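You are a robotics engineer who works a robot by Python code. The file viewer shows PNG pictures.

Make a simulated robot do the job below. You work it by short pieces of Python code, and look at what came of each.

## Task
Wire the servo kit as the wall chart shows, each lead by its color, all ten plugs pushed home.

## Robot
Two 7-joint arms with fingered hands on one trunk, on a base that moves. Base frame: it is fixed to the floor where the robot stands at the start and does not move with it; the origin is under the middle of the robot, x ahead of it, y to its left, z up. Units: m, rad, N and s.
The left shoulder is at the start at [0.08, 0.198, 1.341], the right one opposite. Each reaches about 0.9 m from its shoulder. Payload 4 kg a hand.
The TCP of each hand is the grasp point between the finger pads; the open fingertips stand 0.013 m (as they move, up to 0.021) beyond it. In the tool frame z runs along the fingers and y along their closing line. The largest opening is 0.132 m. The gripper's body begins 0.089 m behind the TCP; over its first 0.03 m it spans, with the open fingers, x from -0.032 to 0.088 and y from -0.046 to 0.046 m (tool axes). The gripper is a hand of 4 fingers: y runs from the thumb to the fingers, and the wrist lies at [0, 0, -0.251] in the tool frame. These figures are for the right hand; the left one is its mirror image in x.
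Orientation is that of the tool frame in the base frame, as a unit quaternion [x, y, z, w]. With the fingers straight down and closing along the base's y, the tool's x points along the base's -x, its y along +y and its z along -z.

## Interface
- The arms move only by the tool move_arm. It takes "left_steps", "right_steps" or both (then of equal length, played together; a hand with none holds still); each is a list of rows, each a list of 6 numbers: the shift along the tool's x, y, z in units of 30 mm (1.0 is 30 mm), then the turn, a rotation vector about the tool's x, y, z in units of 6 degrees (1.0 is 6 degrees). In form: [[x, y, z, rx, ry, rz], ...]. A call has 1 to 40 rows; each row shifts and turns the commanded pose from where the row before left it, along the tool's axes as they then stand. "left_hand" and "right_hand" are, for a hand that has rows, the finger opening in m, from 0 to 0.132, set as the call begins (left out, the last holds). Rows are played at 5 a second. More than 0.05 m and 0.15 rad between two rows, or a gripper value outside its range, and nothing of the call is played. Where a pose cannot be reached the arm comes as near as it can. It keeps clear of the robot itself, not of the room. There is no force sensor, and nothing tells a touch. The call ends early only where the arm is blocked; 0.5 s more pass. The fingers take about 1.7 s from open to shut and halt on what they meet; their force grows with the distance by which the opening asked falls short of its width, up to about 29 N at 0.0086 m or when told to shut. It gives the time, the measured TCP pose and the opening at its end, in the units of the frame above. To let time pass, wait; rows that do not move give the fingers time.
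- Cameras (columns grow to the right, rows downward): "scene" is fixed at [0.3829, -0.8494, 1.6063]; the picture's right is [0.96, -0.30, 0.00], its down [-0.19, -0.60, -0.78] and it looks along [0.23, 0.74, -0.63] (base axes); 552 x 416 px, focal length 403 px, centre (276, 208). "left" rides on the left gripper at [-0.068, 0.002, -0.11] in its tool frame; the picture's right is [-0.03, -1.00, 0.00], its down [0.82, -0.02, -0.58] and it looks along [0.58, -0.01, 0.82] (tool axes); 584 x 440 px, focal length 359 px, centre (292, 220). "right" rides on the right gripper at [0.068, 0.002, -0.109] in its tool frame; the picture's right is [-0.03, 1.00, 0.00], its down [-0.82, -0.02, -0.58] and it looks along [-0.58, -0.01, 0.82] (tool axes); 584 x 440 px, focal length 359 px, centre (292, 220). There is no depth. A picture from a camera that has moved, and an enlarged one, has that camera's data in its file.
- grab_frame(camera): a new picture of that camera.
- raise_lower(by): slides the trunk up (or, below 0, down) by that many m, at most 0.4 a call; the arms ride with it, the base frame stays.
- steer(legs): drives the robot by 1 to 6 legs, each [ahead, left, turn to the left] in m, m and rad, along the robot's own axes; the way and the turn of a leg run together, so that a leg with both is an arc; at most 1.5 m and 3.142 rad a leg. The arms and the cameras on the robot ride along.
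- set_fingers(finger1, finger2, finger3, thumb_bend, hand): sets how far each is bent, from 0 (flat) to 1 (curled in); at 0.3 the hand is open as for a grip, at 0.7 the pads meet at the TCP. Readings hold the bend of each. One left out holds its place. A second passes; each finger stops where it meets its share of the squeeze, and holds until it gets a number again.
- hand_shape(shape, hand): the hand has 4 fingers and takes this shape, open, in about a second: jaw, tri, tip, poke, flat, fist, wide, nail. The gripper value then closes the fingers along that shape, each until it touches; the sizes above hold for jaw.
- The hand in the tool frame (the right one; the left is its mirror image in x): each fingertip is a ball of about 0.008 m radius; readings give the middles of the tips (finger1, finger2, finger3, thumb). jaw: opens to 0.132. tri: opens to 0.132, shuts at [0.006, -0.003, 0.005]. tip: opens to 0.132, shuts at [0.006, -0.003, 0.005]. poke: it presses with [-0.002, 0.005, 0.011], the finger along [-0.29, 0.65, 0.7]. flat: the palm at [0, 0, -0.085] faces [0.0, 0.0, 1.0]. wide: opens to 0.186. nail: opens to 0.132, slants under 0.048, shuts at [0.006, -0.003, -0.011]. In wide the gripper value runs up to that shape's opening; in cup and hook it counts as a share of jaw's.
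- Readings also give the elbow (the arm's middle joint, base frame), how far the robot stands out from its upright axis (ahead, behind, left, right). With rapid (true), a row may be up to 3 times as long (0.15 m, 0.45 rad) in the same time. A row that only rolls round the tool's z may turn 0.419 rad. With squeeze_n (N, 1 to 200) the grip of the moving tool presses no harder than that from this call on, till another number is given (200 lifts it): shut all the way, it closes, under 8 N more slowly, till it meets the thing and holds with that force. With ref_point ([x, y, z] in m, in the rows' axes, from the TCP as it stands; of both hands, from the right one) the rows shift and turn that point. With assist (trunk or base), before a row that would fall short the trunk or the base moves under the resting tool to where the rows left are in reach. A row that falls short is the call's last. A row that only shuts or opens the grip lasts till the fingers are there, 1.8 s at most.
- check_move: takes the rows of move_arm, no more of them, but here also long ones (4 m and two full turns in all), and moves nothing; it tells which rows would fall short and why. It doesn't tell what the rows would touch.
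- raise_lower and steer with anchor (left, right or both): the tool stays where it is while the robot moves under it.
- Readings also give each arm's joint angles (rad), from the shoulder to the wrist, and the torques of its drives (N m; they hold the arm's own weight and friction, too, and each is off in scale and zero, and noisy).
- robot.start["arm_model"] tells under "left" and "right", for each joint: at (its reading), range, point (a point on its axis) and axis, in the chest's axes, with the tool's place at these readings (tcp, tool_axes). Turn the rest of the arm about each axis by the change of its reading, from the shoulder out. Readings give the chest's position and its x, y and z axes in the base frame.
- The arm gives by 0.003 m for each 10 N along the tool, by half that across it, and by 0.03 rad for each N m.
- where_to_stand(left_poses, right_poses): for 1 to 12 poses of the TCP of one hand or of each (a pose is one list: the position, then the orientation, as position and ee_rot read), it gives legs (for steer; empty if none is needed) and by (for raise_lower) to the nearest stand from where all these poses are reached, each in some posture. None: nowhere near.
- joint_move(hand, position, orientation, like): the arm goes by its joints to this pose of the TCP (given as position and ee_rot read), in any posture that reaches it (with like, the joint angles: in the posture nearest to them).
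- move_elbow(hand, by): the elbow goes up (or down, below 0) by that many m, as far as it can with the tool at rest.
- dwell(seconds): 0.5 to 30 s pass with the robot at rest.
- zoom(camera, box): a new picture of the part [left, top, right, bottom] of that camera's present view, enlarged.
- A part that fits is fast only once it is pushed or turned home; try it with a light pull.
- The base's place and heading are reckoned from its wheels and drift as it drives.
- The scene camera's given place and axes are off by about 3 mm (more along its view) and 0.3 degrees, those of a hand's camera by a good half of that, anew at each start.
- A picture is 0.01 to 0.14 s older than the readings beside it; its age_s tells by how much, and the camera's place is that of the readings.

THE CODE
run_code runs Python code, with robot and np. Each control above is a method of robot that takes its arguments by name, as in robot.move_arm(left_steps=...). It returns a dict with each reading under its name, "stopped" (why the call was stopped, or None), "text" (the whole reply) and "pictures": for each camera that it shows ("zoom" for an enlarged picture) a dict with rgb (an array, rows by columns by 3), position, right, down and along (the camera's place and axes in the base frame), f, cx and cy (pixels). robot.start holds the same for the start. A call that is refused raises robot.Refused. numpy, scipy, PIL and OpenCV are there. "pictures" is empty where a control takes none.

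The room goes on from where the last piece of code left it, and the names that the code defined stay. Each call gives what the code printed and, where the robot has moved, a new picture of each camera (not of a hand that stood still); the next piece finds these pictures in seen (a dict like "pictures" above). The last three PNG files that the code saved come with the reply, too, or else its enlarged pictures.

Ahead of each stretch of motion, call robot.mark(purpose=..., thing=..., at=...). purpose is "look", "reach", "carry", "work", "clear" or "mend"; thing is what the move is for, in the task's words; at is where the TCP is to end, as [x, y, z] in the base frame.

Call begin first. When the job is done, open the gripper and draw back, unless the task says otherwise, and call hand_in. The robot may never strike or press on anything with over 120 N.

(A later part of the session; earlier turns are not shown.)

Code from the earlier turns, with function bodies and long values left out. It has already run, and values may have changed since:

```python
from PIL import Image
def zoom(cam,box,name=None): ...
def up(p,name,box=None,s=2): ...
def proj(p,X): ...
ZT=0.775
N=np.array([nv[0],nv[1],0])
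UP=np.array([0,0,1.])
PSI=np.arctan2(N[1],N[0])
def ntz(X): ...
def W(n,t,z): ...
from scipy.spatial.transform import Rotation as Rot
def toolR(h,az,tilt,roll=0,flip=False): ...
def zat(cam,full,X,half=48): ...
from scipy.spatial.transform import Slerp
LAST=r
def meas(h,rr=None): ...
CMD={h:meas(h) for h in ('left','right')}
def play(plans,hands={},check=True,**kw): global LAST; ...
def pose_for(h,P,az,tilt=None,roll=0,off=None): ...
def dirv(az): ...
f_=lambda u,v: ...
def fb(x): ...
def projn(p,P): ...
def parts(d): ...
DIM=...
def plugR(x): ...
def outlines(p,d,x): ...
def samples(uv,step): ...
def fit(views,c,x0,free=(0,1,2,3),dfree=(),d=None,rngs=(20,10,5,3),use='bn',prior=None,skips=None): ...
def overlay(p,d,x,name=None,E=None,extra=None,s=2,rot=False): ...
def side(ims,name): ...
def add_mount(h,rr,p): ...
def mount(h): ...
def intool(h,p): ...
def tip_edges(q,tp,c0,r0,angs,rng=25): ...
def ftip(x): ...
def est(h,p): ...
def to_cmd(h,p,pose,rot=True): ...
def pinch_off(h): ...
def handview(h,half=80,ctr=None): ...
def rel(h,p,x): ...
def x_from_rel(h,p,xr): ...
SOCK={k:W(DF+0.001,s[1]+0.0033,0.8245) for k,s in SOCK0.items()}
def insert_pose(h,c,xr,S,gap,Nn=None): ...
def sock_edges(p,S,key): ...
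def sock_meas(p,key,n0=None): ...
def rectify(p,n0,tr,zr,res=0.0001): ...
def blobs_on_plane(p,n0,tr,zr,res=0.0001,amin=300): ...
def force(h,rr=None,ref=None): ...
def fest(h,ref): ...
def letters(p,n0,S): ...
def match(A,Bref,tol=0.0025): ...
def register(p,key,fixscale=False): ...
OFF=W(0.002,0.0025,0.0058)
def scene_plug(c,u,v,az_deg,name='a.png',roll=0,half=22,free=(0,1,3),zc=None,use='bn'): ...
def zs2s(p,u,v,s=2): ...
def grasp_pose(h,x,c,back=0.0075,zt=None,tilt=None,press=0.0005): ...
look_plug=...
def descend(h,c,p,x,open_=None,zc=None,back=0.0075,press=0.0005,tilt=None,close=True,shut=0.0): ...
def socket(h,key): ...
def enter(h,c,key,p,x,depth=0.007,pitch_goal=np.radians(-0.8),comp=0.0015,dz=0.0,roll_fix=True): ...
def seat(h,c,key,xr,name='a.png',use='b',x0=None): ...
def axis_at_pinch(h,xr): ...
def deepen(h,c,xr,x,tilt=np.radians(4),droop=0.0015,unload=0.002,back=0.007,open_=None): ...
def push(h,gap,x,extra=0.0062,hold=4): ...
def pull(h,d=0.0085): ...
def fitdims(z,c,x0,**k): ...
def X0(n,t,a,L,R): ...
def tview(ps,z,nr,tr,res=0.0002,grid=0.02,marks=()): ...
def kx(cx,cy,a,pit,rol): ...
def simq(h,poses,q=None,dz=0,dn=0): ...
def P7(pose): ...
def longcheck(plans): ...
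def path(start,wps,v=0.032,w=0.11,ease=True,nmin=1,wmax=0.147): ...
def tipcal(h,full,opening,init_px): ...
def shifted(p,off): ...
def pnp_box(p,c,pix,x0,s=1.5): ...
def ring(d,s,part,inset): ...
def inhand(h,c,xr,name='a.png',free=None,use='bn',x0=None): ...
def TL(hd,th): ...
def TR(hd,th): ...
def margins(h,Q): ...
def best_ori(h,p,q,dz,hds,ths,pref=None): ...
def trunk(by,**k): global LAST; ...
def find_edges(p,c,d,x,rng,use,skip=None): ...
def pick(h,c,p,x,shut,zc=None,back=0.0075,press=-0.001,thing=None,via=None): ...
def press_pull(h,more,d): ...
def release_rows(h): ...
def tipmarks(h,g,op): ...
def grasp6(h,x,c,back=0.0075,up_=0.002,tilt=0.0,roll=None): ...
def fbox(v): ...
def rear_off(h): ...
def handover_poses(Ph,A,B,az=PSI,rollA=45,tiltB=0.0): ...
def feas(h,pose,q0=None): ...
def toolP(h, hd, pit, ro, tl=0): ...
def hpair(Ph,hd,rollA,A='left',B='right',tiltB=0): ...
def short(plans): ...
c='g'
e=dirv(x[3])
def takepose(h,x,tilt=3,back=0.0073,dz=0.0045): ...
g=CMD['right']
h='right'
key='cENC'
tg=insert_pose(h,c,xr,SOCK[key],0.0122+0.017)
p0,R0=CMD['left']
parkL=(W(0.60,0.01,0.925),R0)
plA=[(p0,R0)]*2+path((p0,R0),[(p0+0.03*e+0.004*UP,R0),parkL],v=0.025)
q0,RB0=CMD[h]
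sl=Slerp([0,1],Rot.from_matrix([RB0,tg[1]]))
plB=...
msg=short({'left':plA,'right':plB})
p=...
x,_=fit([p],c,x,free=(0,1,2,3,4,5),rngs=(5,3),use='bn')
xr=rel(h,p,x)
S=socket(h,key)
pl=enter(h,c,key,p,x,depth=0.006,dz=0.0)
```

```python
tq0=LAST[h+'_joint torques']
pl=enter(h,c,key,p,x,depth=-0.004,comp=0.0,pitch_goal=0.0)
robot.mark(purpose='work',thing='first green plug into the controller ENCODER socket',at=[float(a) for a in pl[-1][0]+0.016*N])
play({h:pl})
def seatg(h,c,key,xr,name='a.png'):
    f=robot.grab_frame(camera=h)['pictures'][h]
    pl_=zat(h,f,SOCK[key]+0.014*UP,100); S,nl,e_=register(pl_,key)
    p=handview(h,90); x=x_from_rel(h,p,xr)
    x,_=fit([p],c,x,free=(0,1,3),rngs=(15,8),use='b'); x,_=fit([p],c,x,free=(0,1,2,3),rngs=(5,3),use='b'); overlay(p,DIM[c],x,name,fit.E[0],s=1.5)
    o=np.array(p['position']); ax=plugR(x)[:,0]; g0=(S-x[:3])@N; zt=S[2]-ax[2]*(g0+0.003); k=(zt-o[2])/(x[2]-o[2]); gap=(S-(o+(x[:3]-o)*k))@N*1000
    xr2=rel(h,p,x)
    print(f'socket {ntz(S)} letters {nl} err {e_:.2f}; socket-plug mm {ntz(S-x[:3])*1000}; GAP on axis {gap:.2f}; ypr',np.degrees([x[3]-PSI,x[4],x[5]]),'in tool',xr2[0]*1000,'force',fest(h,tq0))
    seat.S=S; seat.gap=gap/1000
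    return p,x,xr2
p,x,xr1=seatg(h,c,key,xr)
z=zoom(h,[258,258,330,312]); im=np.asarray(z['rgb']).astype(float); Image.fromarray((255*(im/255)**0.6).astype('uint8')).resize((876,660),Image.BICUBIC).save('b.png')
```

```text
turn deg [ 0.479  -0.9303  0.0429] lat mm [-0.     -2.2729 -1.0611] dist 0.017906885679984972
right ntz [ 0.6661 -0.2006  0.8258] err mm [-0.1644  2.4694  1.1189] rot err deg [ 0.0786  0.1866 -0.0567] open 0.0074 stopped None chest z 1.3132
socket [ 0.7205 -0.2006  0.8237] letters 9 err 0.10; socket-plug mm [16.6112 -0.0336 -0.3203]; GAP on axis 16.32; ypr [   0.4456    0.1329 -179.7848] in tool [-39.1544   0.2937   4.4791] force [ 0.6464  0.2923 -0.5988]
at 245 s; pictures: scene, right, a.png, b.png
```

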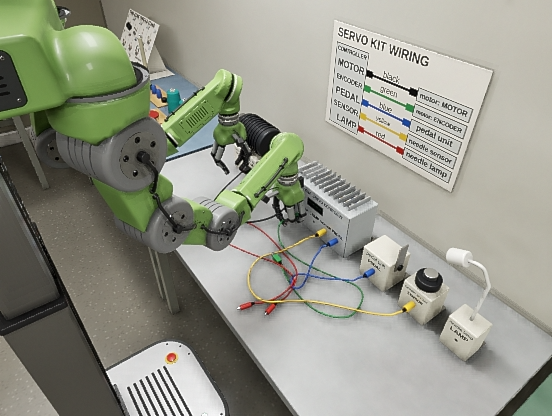

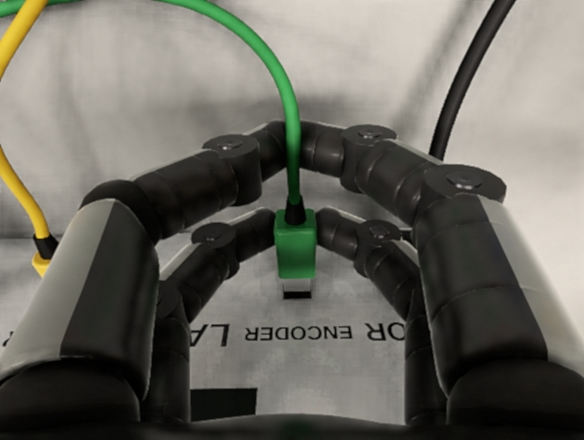

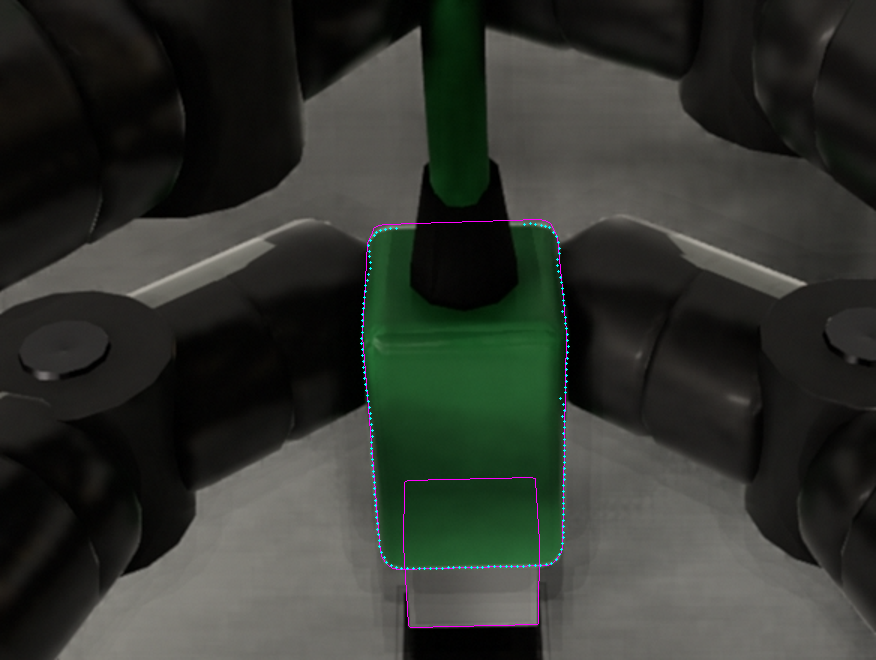

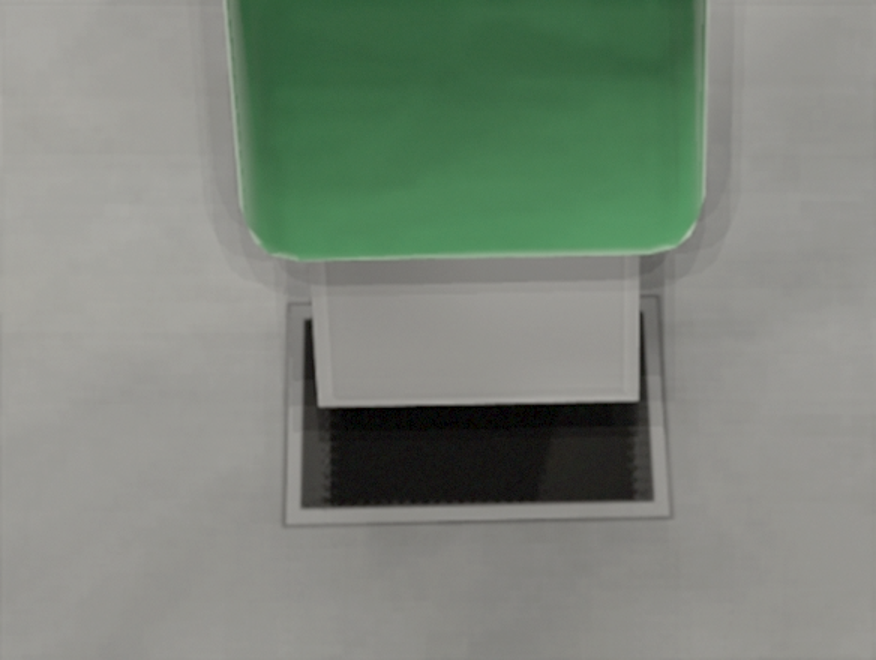

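```python
p0,R0=CMD[h]
play({h:[(p0+N*0.012*(i+1)/4-0.0003*UP,R0) for i in range(4)]})
p,x,xr1=seatg(h,c,key,xr)
z=zoom(h,[258,258,330,312]); im=np.asarray(z['rgb']).astype(float); Image.fromarray((255*(im/255)**0.6).astype('uint8')).resize((876,660),Image.BICUBIC).save('b.png')
```

```text
right ntz [ 0.6758 -0.2027  0.8242] err mm [-2.5159  0.4308 -0.1811] rot err deg [-0.0302  0.2045 -0.1738] open 0.0074 stopped None chest z 1.3129
socket [ 0.7206 -0.1996  0.824 ] letters 9 err 0.05; socket-plug mm [ 7.5699 -0.1955 -0.8857]; GAP on axis 6.67; ypr [   0.0143    0.2313 -179.7599] in tool [-38.5726   0.2025   3.5389] force [5.8681 0.3803 0.0564]
at 247 s; pictures: scene, right, a.png, b.png
```

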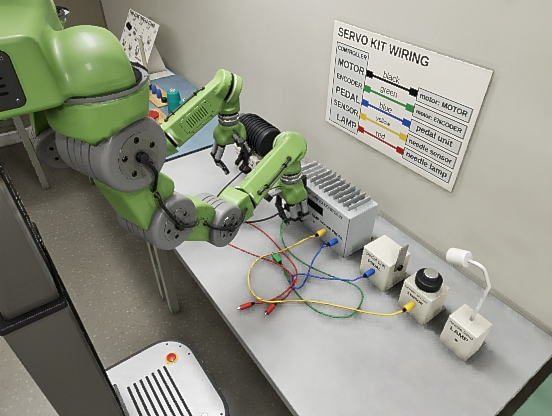

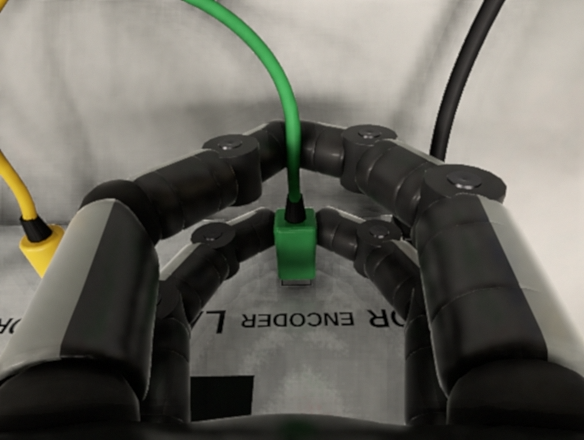

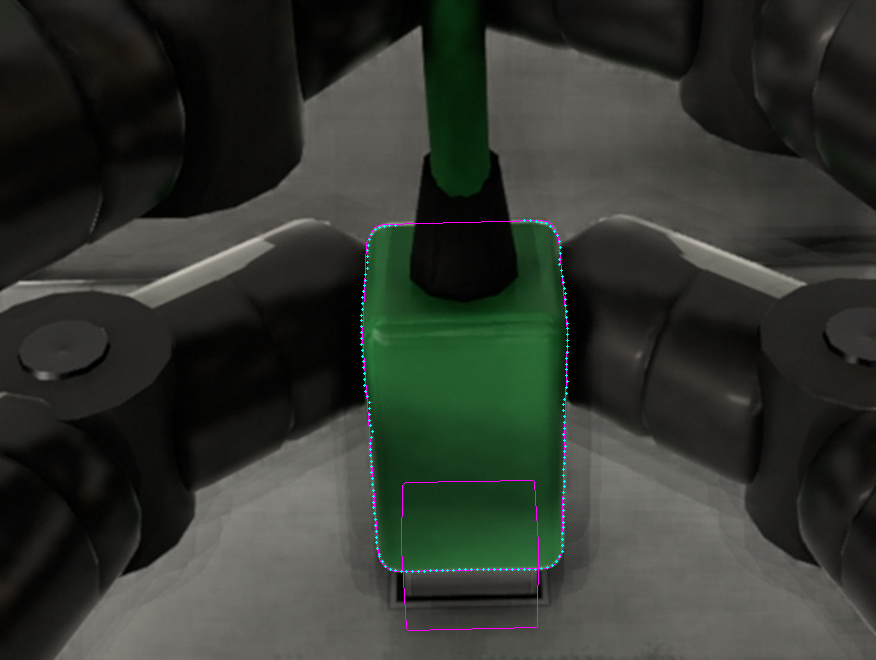

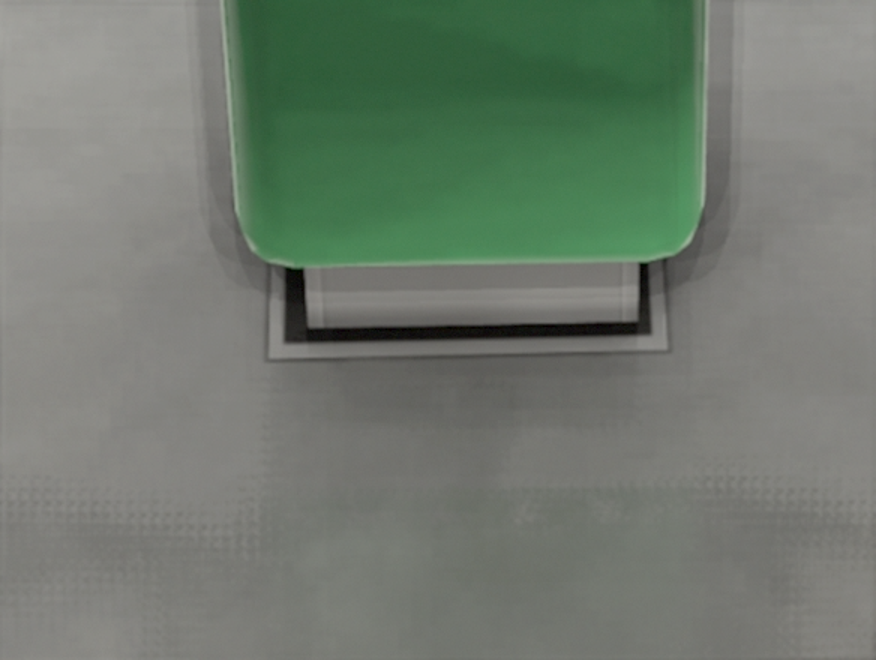

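```python
xx=x.copy(); xx[4]=np.radians(-1.5); xx[3]=PSI
push(h,seat.gap,xx,extra=0.005,hold=0)
p,x,xr1=seatg(h,c,key,xr)
```

```text
right ntz [ 0.6834 -0.2013  0.8249] err mm [-6.5624  1.8038  0.292 ] rot err deg [ 0.1414  0.5254 -0.2795] open 0.0074 stopped None chest z 1.3136
socket [ 0.7207 -0.2005  0.824 ] letters 9 err 0.31; socket-plug mm [ 2.6348 -0.0183 -1.4171]; GAP on axis 1.20; ypr [   0.1166    0.5992 -179.7171] in tool [-37.2999   0.0708   2.3453] force [19.0261  2.1693 -4.8979]
at 248 s; pictures: scene, right, a.png
```

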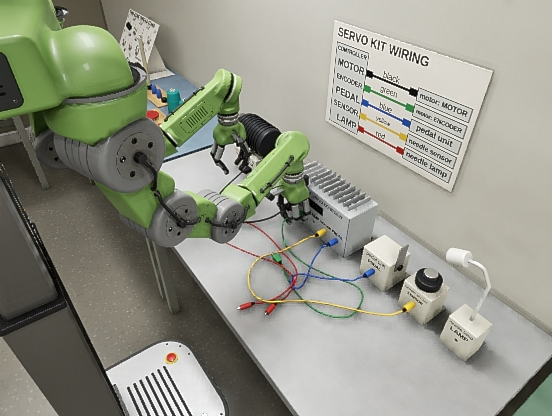

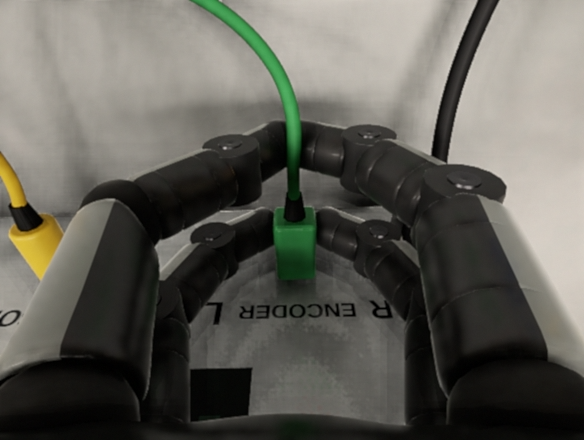

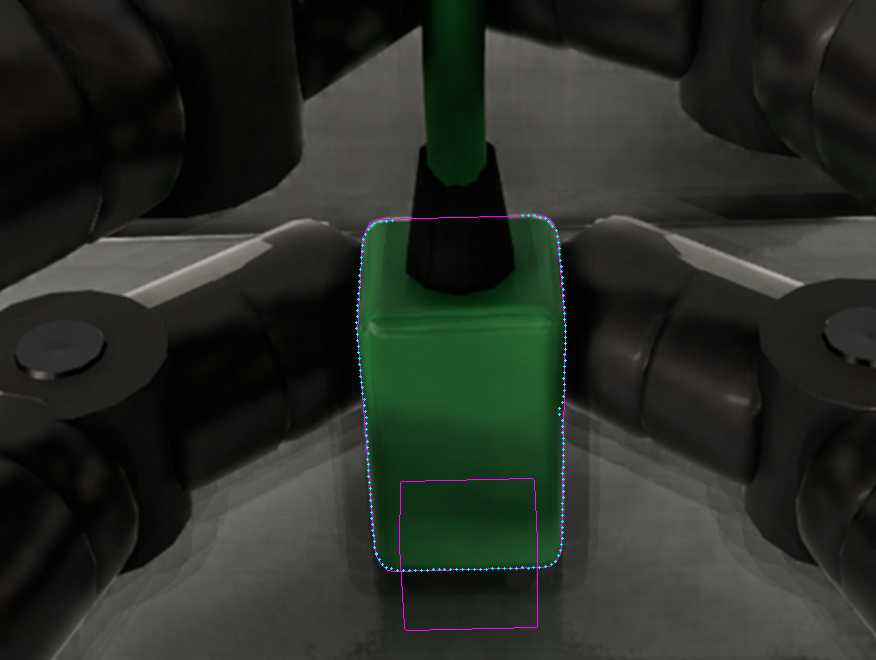

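```python
x2,_=fit([p],c,x,free=(0,1,2,3,4),rngs=(5,3),use='b'); print(ntz(x2[:3]),np.degrees([x2[3]-PSI,x2[4],x2[5]]))
p0,R0=CMD[h]
play({h:[(p0+0.001*N+0.0006*UP,R0),(p0+0.0022*N+0.0008*UP,R0)]})
p,x,xr1=seatg(h,c,key,xr)
x2,_=fit([p],c,x,free=(0,1,2,3,4),rngs=(5,3),use='b'); print(ntz(x2[:3]),np.degrees([x2[3]-PSI,x2[4],x2[5]]))
```

```text
[ 0.7179 -0.2005  0.8254] [   0.1218    1.4724 -179.7171]
right ntz [ 0.6834 -0.2014  0.8253] err mm [-8.6989  1.6774 -0.108 ] rot err deg [ 0.1414  0.5254 -0.2795] open 0.0074 stopped None chest z 1.3128
socket [ 0.7208 -0.2005  0.8241] letters 9 err 0.29; socket-plug mm [ 2.7166 -0.0522 -1.4665]; GAP on axis 1.26; ypr [   0.2182    0.7423 -179.6629] in tool [-37.3336   0.2493   2.7778] force [20.6038  1.3501 -2.6719]
[ 0.7179 -0.2005  0.8256] [   0.2285    1.8505 -179.6629]
at 249 s; pictures: scene, a.png
```

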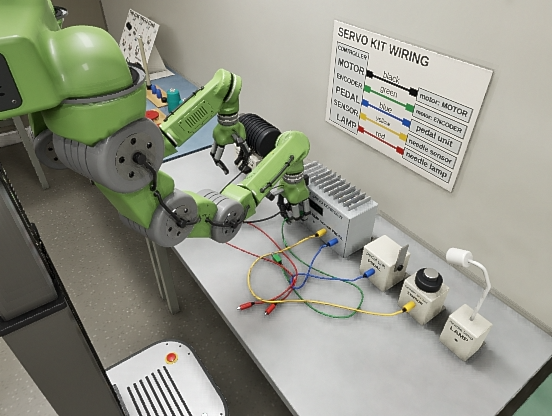

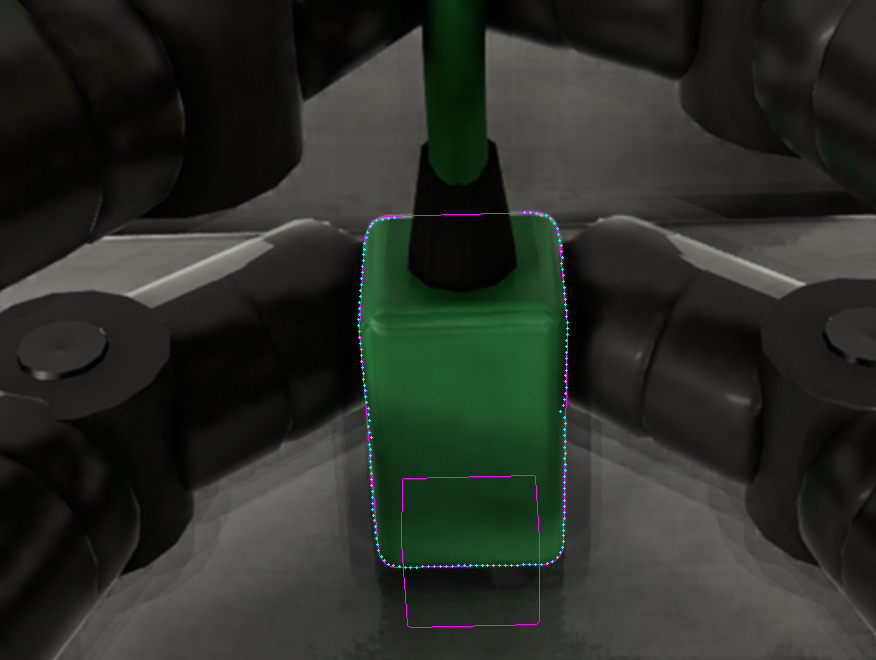

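```python
p0,R0=CMD[h]
play({h:[(p0-0.001*N+0.0012*UP,R0),(p0-0.001*N+0.0024*UP,R0),(p0-0.001*N+0.0024*UP,R0)]})
p,x,xr1=seatg(h,c,key,xr)
x2,_=fit([p],c,x,free=(0,1,2,3,4),rngs=(5,3),use='b'); print(ntz(x2[:3]),np.degrees([x2[3]-PSI,x2[4],x2[5]]))
z=zoom(h,[258,258,330,312]); im=np.asarray(z['rgb']).astype(float); Image.fromarray((255*(im/255)**0.6).astype('uint8')).resize((876,660),Image.BICUBIC).save('b.png')
fs=robot.grab_frame(camera='scene')['pictures']['scene']; z2=zat('scene',fs,SOCK[key]-OFF-0.01*N,16); up(z2,'c.png',s=1.5)
```

```text
right ntz [ 0.6816 -0.2025  0.8257] err mm [-9.5312  0.5991 -2.108 ] rot err deg [ 0.1691  0.7518 -0.0512] open 0.0074 stopped None chest z 1.3132
socket [ 0.721  -0.2009  0.8234] letters 9 err 0.38; socket-plug mm [ 2.8043 -0.0396 -1.8661]; GAP on axis 0.94; ypr [   0.3744    0.8178 -179.6824] in tool [-37.4062   0.3045   3.0369] force [17.9134  0.6652 -1.2966]
[ 0.7182 -0.2008  0.8251] [   0.3977    2.7256 -179.6824]
at 250 s; pictures: scene, a.png, b.png, c.png
```

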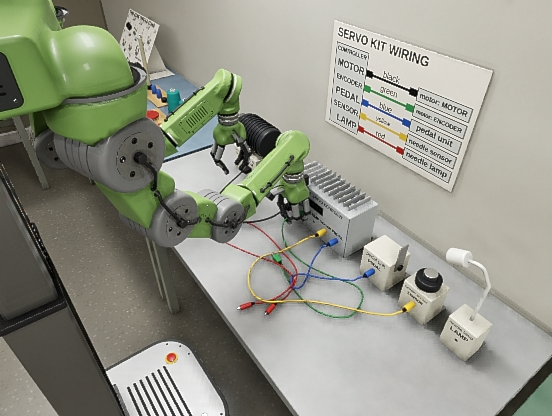

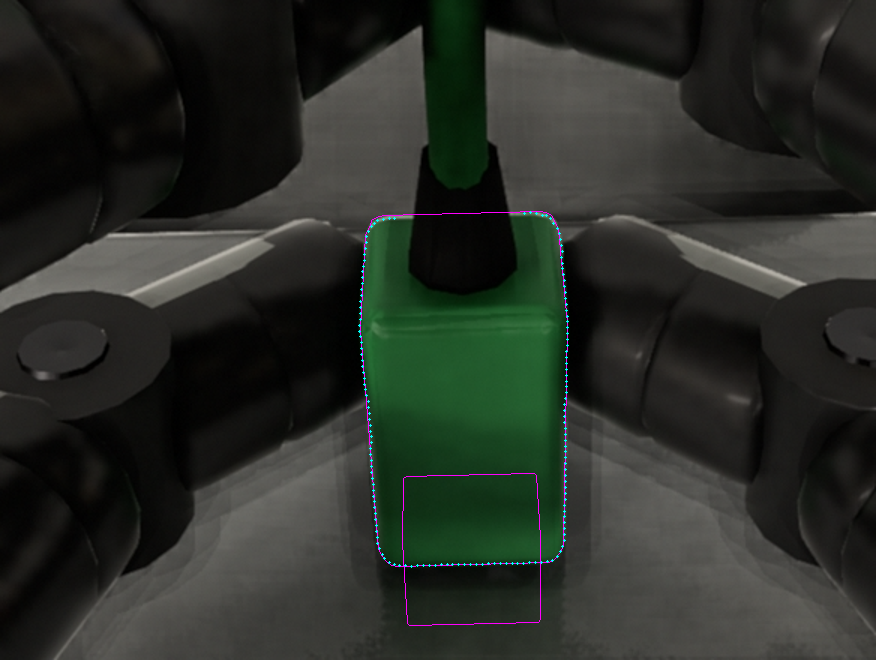

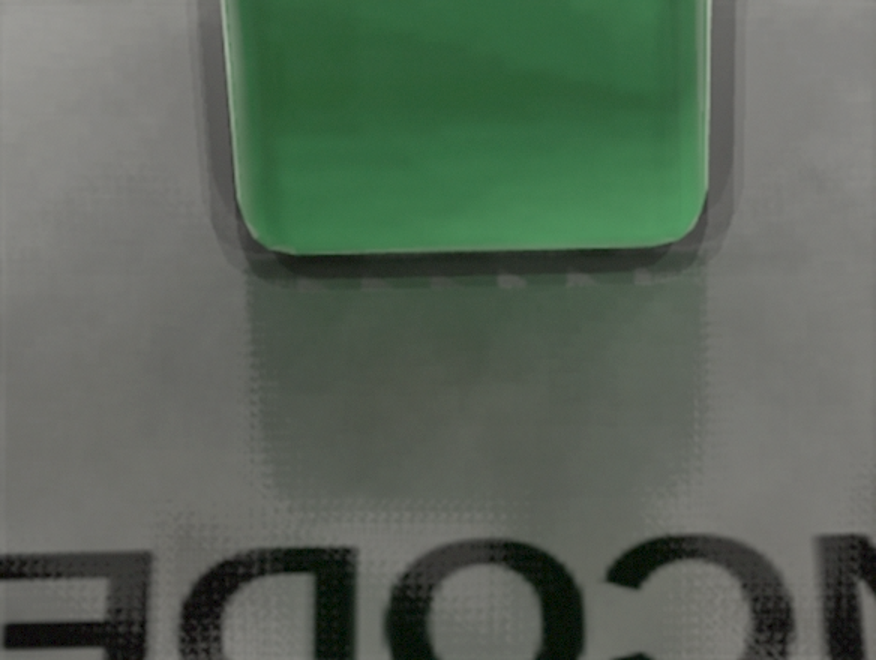

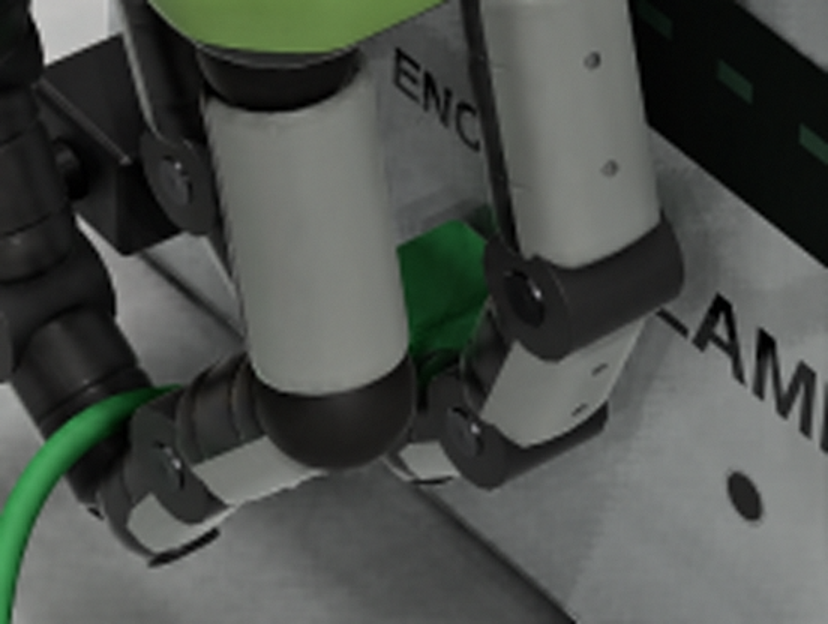

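```python
p0,R0=CMD[h]
play({h:[(p0-N*0.013*f_-0.0012*UP*f_,R0) for f_ in (.4,.75,1)]})
p,x,xr1=seatg(h,c,key,xr)
x2,_=fit([p],c,x,free=(0,1,2,3,4),rngs=(5,3),use='b'); print(ntz(x2[:3]),np.degrees([x2[3]-PSI,x2[4],x2[5]]))
```

```text
right ntz [ 0.6809 -0.2021  0.8274] err mm [2.7724 1.0406 0.792 ] rot err deg [-0.1072 -0.2518 -0.0469] open 0.0074 stopped None chest z 1.3137
socket [ 0.7206 -0.2005  0.8225] letters 9 err 0.34; socket-plug mm [ 3.2317  0.0059 -2.8869]; GAP on axis 0.12; ypr [   0.4998   -0.0015 -179.7982] in tool [-38.7141   0.2945   4.2145] force [-5.8452  0.1608  2.2066]
[ 0.7177 -0.2005  0.8246] [   0.5031    4.8049 -179.7982]
at 251 s; pictures: scene, a.png
```

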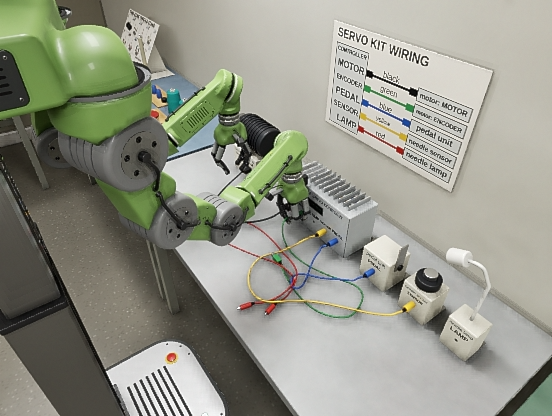

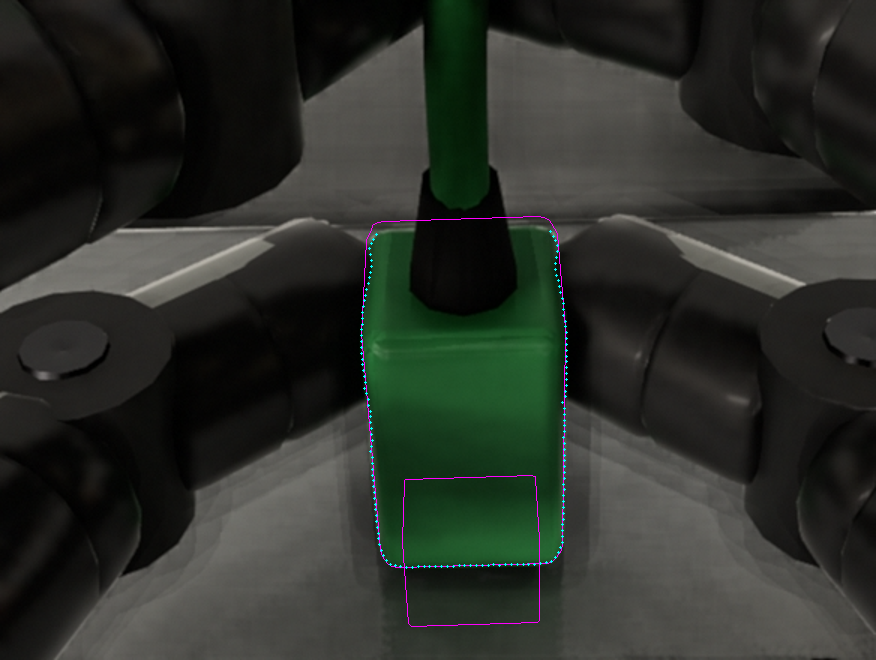

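```python
z1=zoom('scene',[250,238,310,283]); up(z1,'a.png',s=2)
z3=zoom('scene',[215,215,385,343])
tview([z3,z1],ZT+0.003,(0.38,0.73),(-0.62,-0.10),res=0.0005,grid=0.02).save('c.png')
```

```text
at 254 s; pictures: a.png, c.png
```

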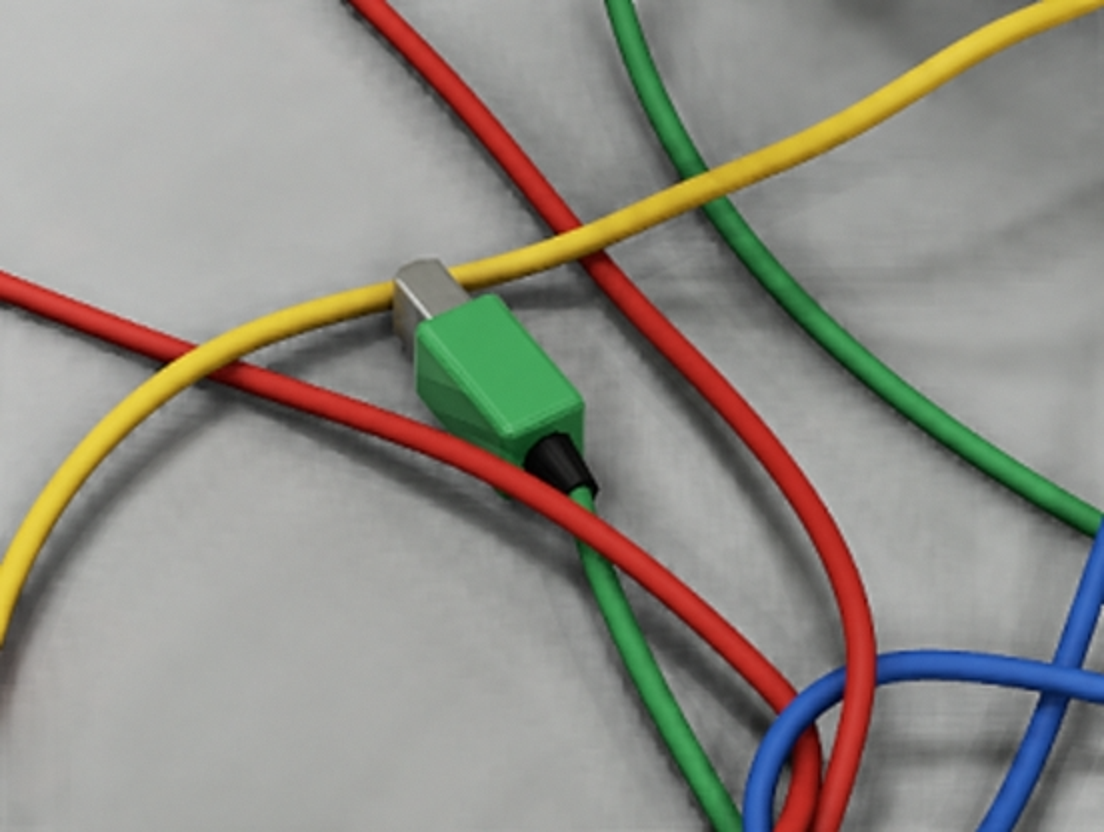

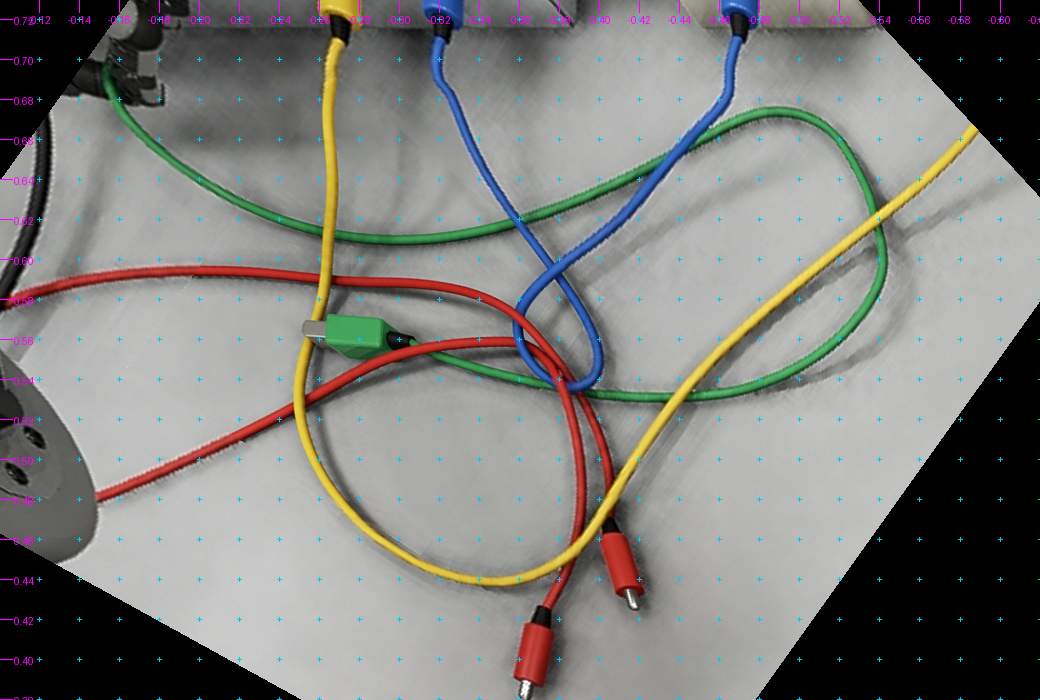

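```python
u,v_=zs2s(z1,490,372); print(u,v_)
x=scene_plug('g',u,v_,88,roll=np.pi/2,use='b')
h='right'; e=dirv(x[3]); lf=np.cross(UP,e); Rg=toolR(h,x[3],0.0)
Pn=x[:3]+e*0.007; hov=(np.r_[(Pn-Rg@rear_off(h))[:2],0.838],Rg)
p0,R0=CMD[h]; a=(p0+0.003*N,R0)
rows1=[a,a,a,(a[0]+0.002*UP,R0)]
up1=(a[0]+0.032*UP-0.010*N,R0); mid=(W(0.615,-0.22,0.875),TR(35,0))
pl=rows1+path(rows1[-1],[up1,mid,hov],v=0.026,w=0.13)
g=(np.r_[hov[0][:2],0.795],Rg)
pl2=path(hov,[g],v=0.013)
print(len(pl),margins(h,simq(h,pl+pl2)),short({h:pl+pl2}))
for Ph in (W(0.62,-0.06,0.888),W(0.62,-0.10,0.888)):
  for rB in (0,-8):
    RA=toolP('right',80,0,rB-90); RB=toolP('left',80,0,rB,3); e2=dirv(PSI+np.radians(80))
    gA=(Ph+e2*0.0073-RA@(rear_off('right')+[0,0,.002]),RA); gB=(Ph-e2*0.0205-RB@pinch_off('left'),RB); pB=(gB[0]-0.045*RB[:,2]-0.004*e2,RB)
    print(ntz(Ph),rB,feas('right',gA),feas('left',gB),feas('left',pB))
```

```text
276.638629098983 258.12735372584467
g [ 0.5593 -0.2719  0.7828] [86.1786  0.     90.    ] 0.31701587502281114
19 (array([1.51, 0.86, 0.73, 1.06, 0.47, 0.35, 1.81]), np.float64(0.2)) every row is in reach
[ 0.62  -0.06   0.888] 0 (np.float64(0.6418451179628736), 3) (np.float64(0.15915376851288432), 6) (np.float64(0.06121956131601625), 6)
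[ 0.62  -0.06   0.888] -8 (np.float64(0.5265592320778684), 3) (np.float64(0.3062594672880814), 6) (np.float64(0.15169091141979285), 6)
[ 0.62  -0.1    0.888] 0 (np.float64(0.6944541842141385), 3) (np.float64(0.16563180856469106), 6) (np.float64(0.062336288170380616), 6)
[ 0.62  -0.1    0.888] -8 (np.float64(0.6036944848208807), 3) (np.float64(0.31016902672211666), 6) (np.float64(0.15284756763423335), 6)
at 257 s; pictures: scene, a.png
```

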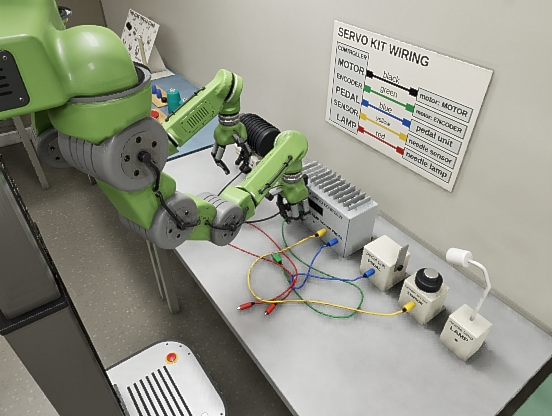

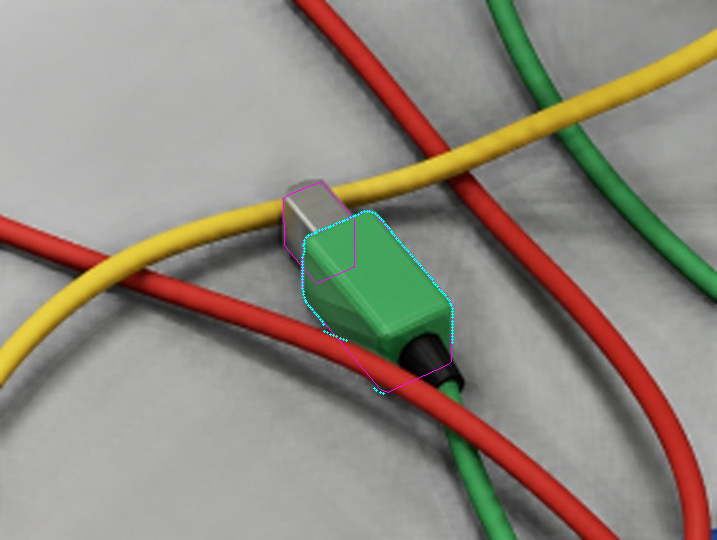

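```python
robot.mark(purpose='clear',thing='green plug in the controller ENCODER socket',at=[float(a_) for a_ in up1[0]])
robot.mark(purpose='reach',thing='second green plug, by its nose',at=[float(a_) for a_ in hov[0]])
play({h:pl},{h:0.027})
f=robot.grab_frame(camera=h)['pictures'][h]
x[2]=0.781+0.0078+(est(h,f)[0]-meas(h)[0])[2]; print('est-meas',ntz(est(h,f)[0]-meas(h)[0]))
p,x=look_plug(h,c,x,free=(0,1,3),half=80,use='b')
fs=robot.grab_frame(camera='scene')['pictures']['scene']; z2=zat('scene',fs,SOCK['cENC']-OFF-0.01*N,22); up(z2,'c.png',s=1.5)
```

```text
right ntz [ 0.5623 -0.2425  0.8383] err mm [-0.7259  1.9308  0.3   ] rot err deg [0.2541 0.0328 0.0278] open 0.0272 stopped None chest z 1.313
est-meas [-0.0019 -0.0022 -0.0005]
plug [ 0.5621 -0.2736  0.7883] [85.6433  0.     90.    ] rms 0.40 in tool [29.0154 -3.7075 49.3635]
at 261 s; pictures: scene, right, a.png, c.png
```

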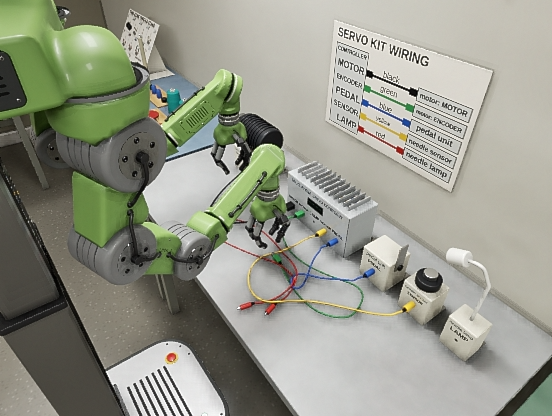

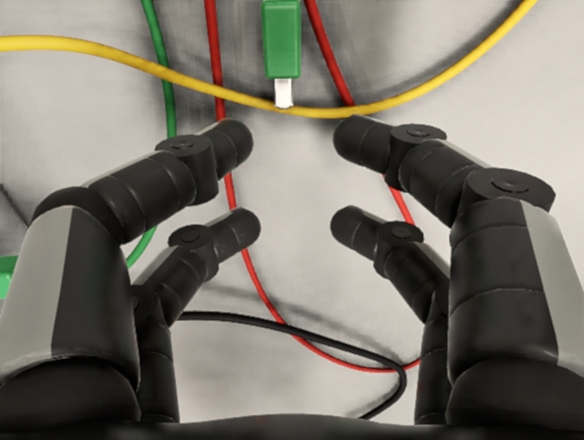

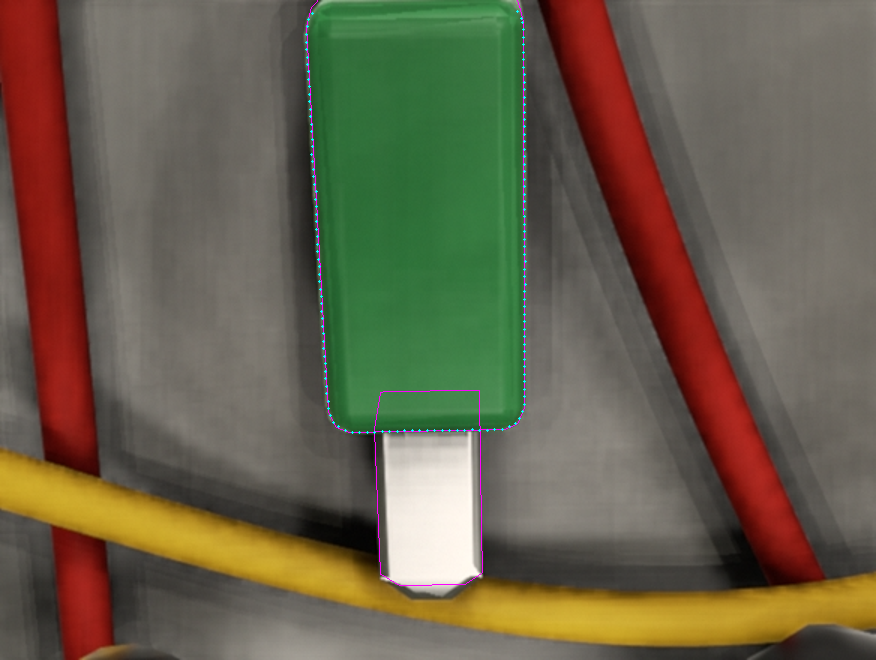

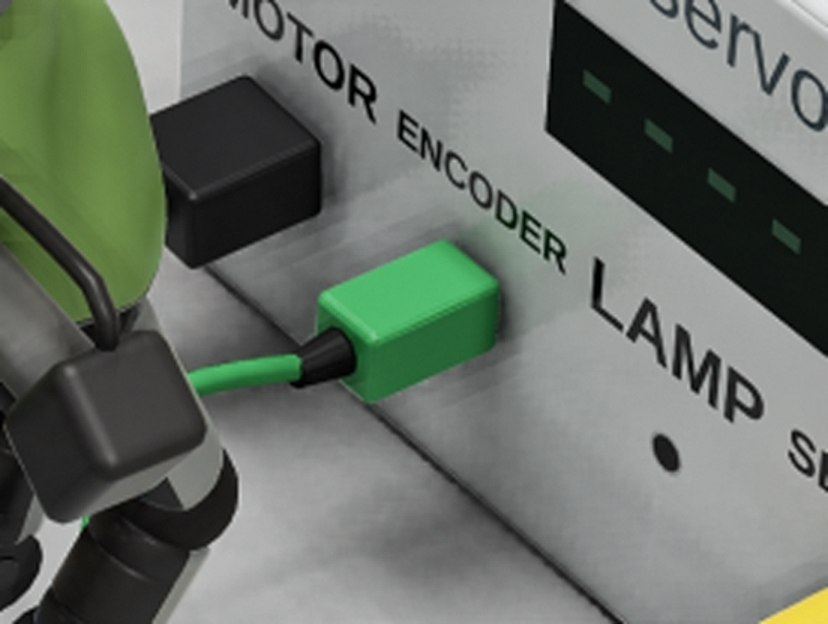

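```python
e=dirv(x[3]); lf=np.cross(UP,e); Rg=toolR(h,x[3],0.0)
gp=(x[:3]+e*0.007-Rg@rear_off(h),Rg); g0=(gp[0]-0.0045*e,Rg)
zz=zoom(h,[185,0,385,150])
tview([f,zz],x[2]-0.0015,(0.51,0.615),(-0.32,-0.21),res=0.00013,grid=0.01,marks=tipmarks(h,gp,0.0155)+tipmarks(h,g0,0.0155)).save('b.png')
```

```text
at 261 s; pictures: b.png
```

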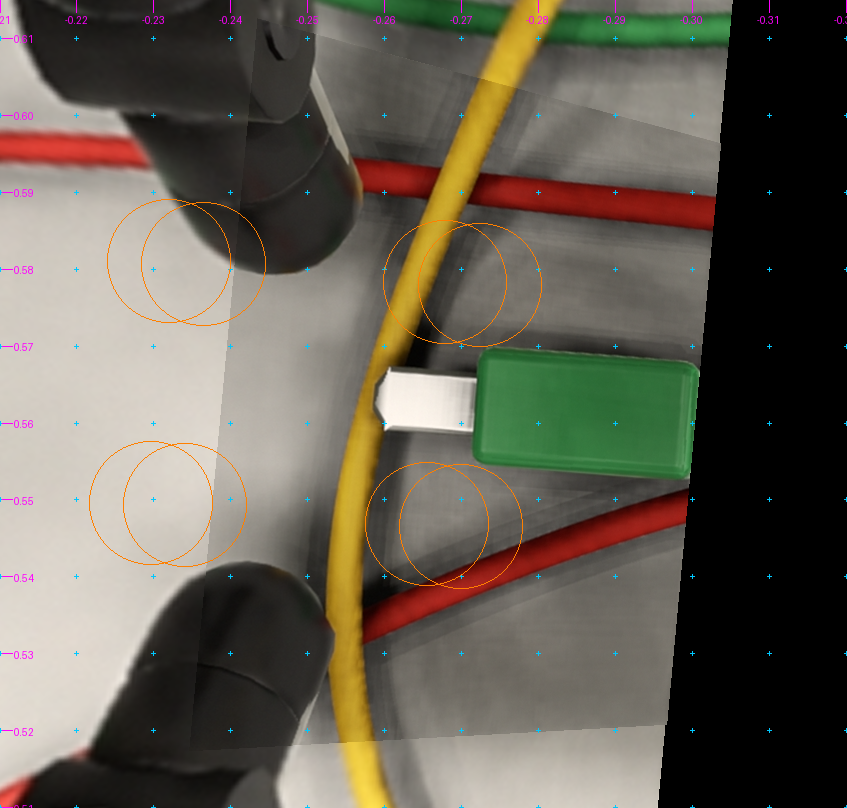

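```python
g=to_cmd(h,p,gp,rot=False); g=(np.r_[g[0][:2],0.7950]-0.0004*lf+0.0005*e,g[1]); g0=(g[0]-0.0065*e+0.001*UP,g[1])
robot.mark(purpose='reach',thing='second green plug, by its nose',at=[float(a) for a in g[0]])
tq=LAST[h+'_joint torques']
pl=path(CMD[h],[(g0[0]+0.02*UP,g[1]),g0],v=0.013,w=0.05)+path(g0,[g],v=0.0035,ease=False)
play({h:pl},{h:0.018}); print(fest(h,tq),LAST[h+'_fingertips'])
p=zoom(h,[195,10,395,160])
x1,_=fit([p],c,x,free=(0,1,3),rngs=(20,10,5,3),use='b'); overlay(p,DIM[c],x1,'a.png',fit.E[0],s=1.5); print(rel(h,p,x1)[0]*1000,np.degrees(x1[3]-PSI))
```

```text
right ntz [ 0.5658 -0.2466  0.7958] err mm [-1.3154  1.3975  0.8   ] rot err deg [-0.1588  0.0319  0.1511] open 0.0168 stopped None chest z 1.313
[-0.268   0.0485 -0.2478] [[0.0179, 0.017, 0.0044], [-0.019, 0.0161, 0.0047], [-0.0175, -0.0164, 0.0052], [0.0178, -0.0162, 0.0057]]
[24.7511  0.7675  9.2537] 85.59462059020717
at 263 s; pictures: scene, right, a.png
```

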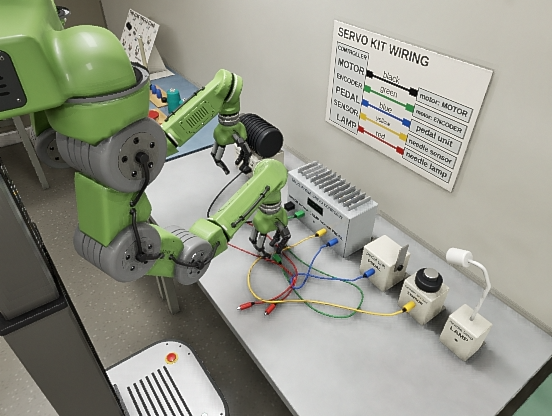

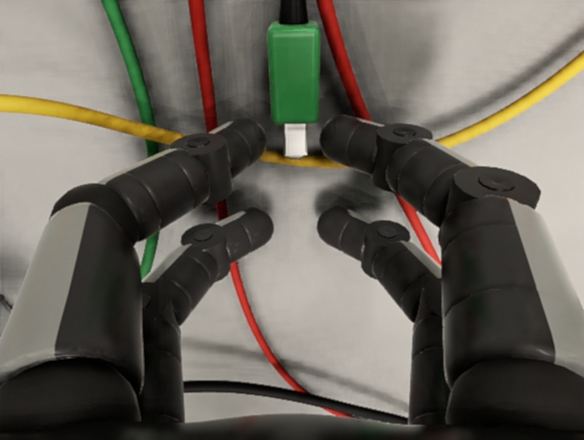

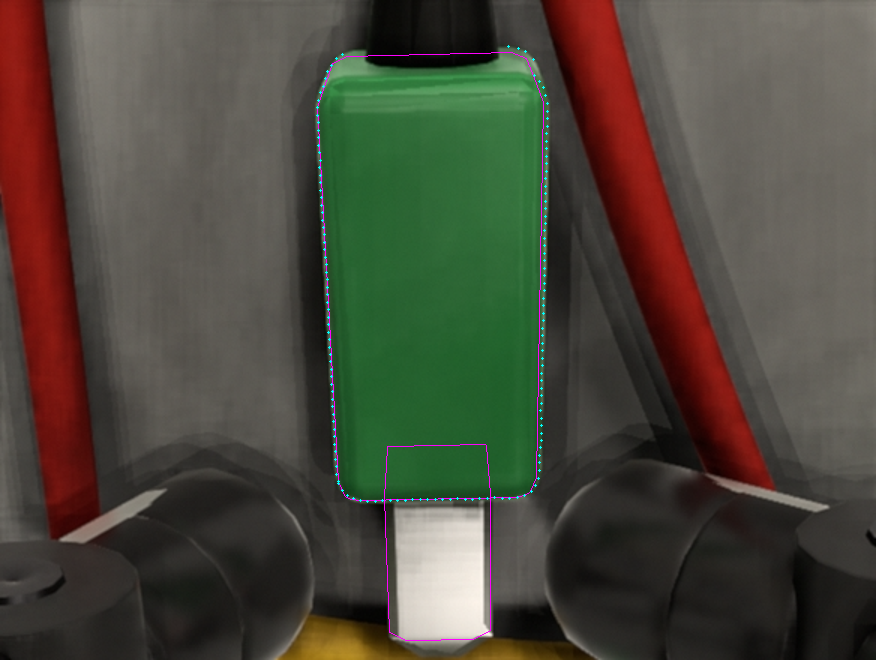

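```python
x2,_=fit([p],c,x1,free=(0,1,2,3),rngs=(8,5,3),use='b'); print(rel(h,p,x2)[0]*1000)
p0,Rg=CMD[h]; g=(p0-0.0004*UP+0.0004*e+0.0004*lf,Rg)
play({h:[g]*4},{h:0.0}); print(fest(h,tq),LAST[h+'_fingertips'])
p=zoom(h,[195,10,395,160])
x1,_=fit([p],c,x2,free=(0,1,3),rngs=(25,15),use='b'); x1,_=fit([p],c,x1,free=(0,1,2,3,4,5),rngs=(10,5,3),use='b'); overlay(p,DIM[c],x1,'a.png',fit.E[0],s=1.5); xrA=rel(h,p,x1); print(xrA[0]*1000,np.degrees([x1[3]-PSI,x1[4],x1[5]]))
```

```text
[25.4121  0.848   7.3786]
right ntz [ 0.5664 -0.2452  0.7958] err mm [-0.2852  2.3292  1.2   ] rot err deg [-0.159   0.0319  0.0806] open 0.0 stopped None chest z 1.313
[-0.3877 -0.2267  0.3359] [[0.018, 0.0115, 0.0049], [-0.0182, 0.0048, 0.0029], [-0.018, -0.0052, 0.0026], [0.0177, -0.0058, 0.0051]]
[25.669   2.1729  5.6601] [86.2992 -3.2027 89.5664]
at 264 s; pictures: scene, right, a.png
```

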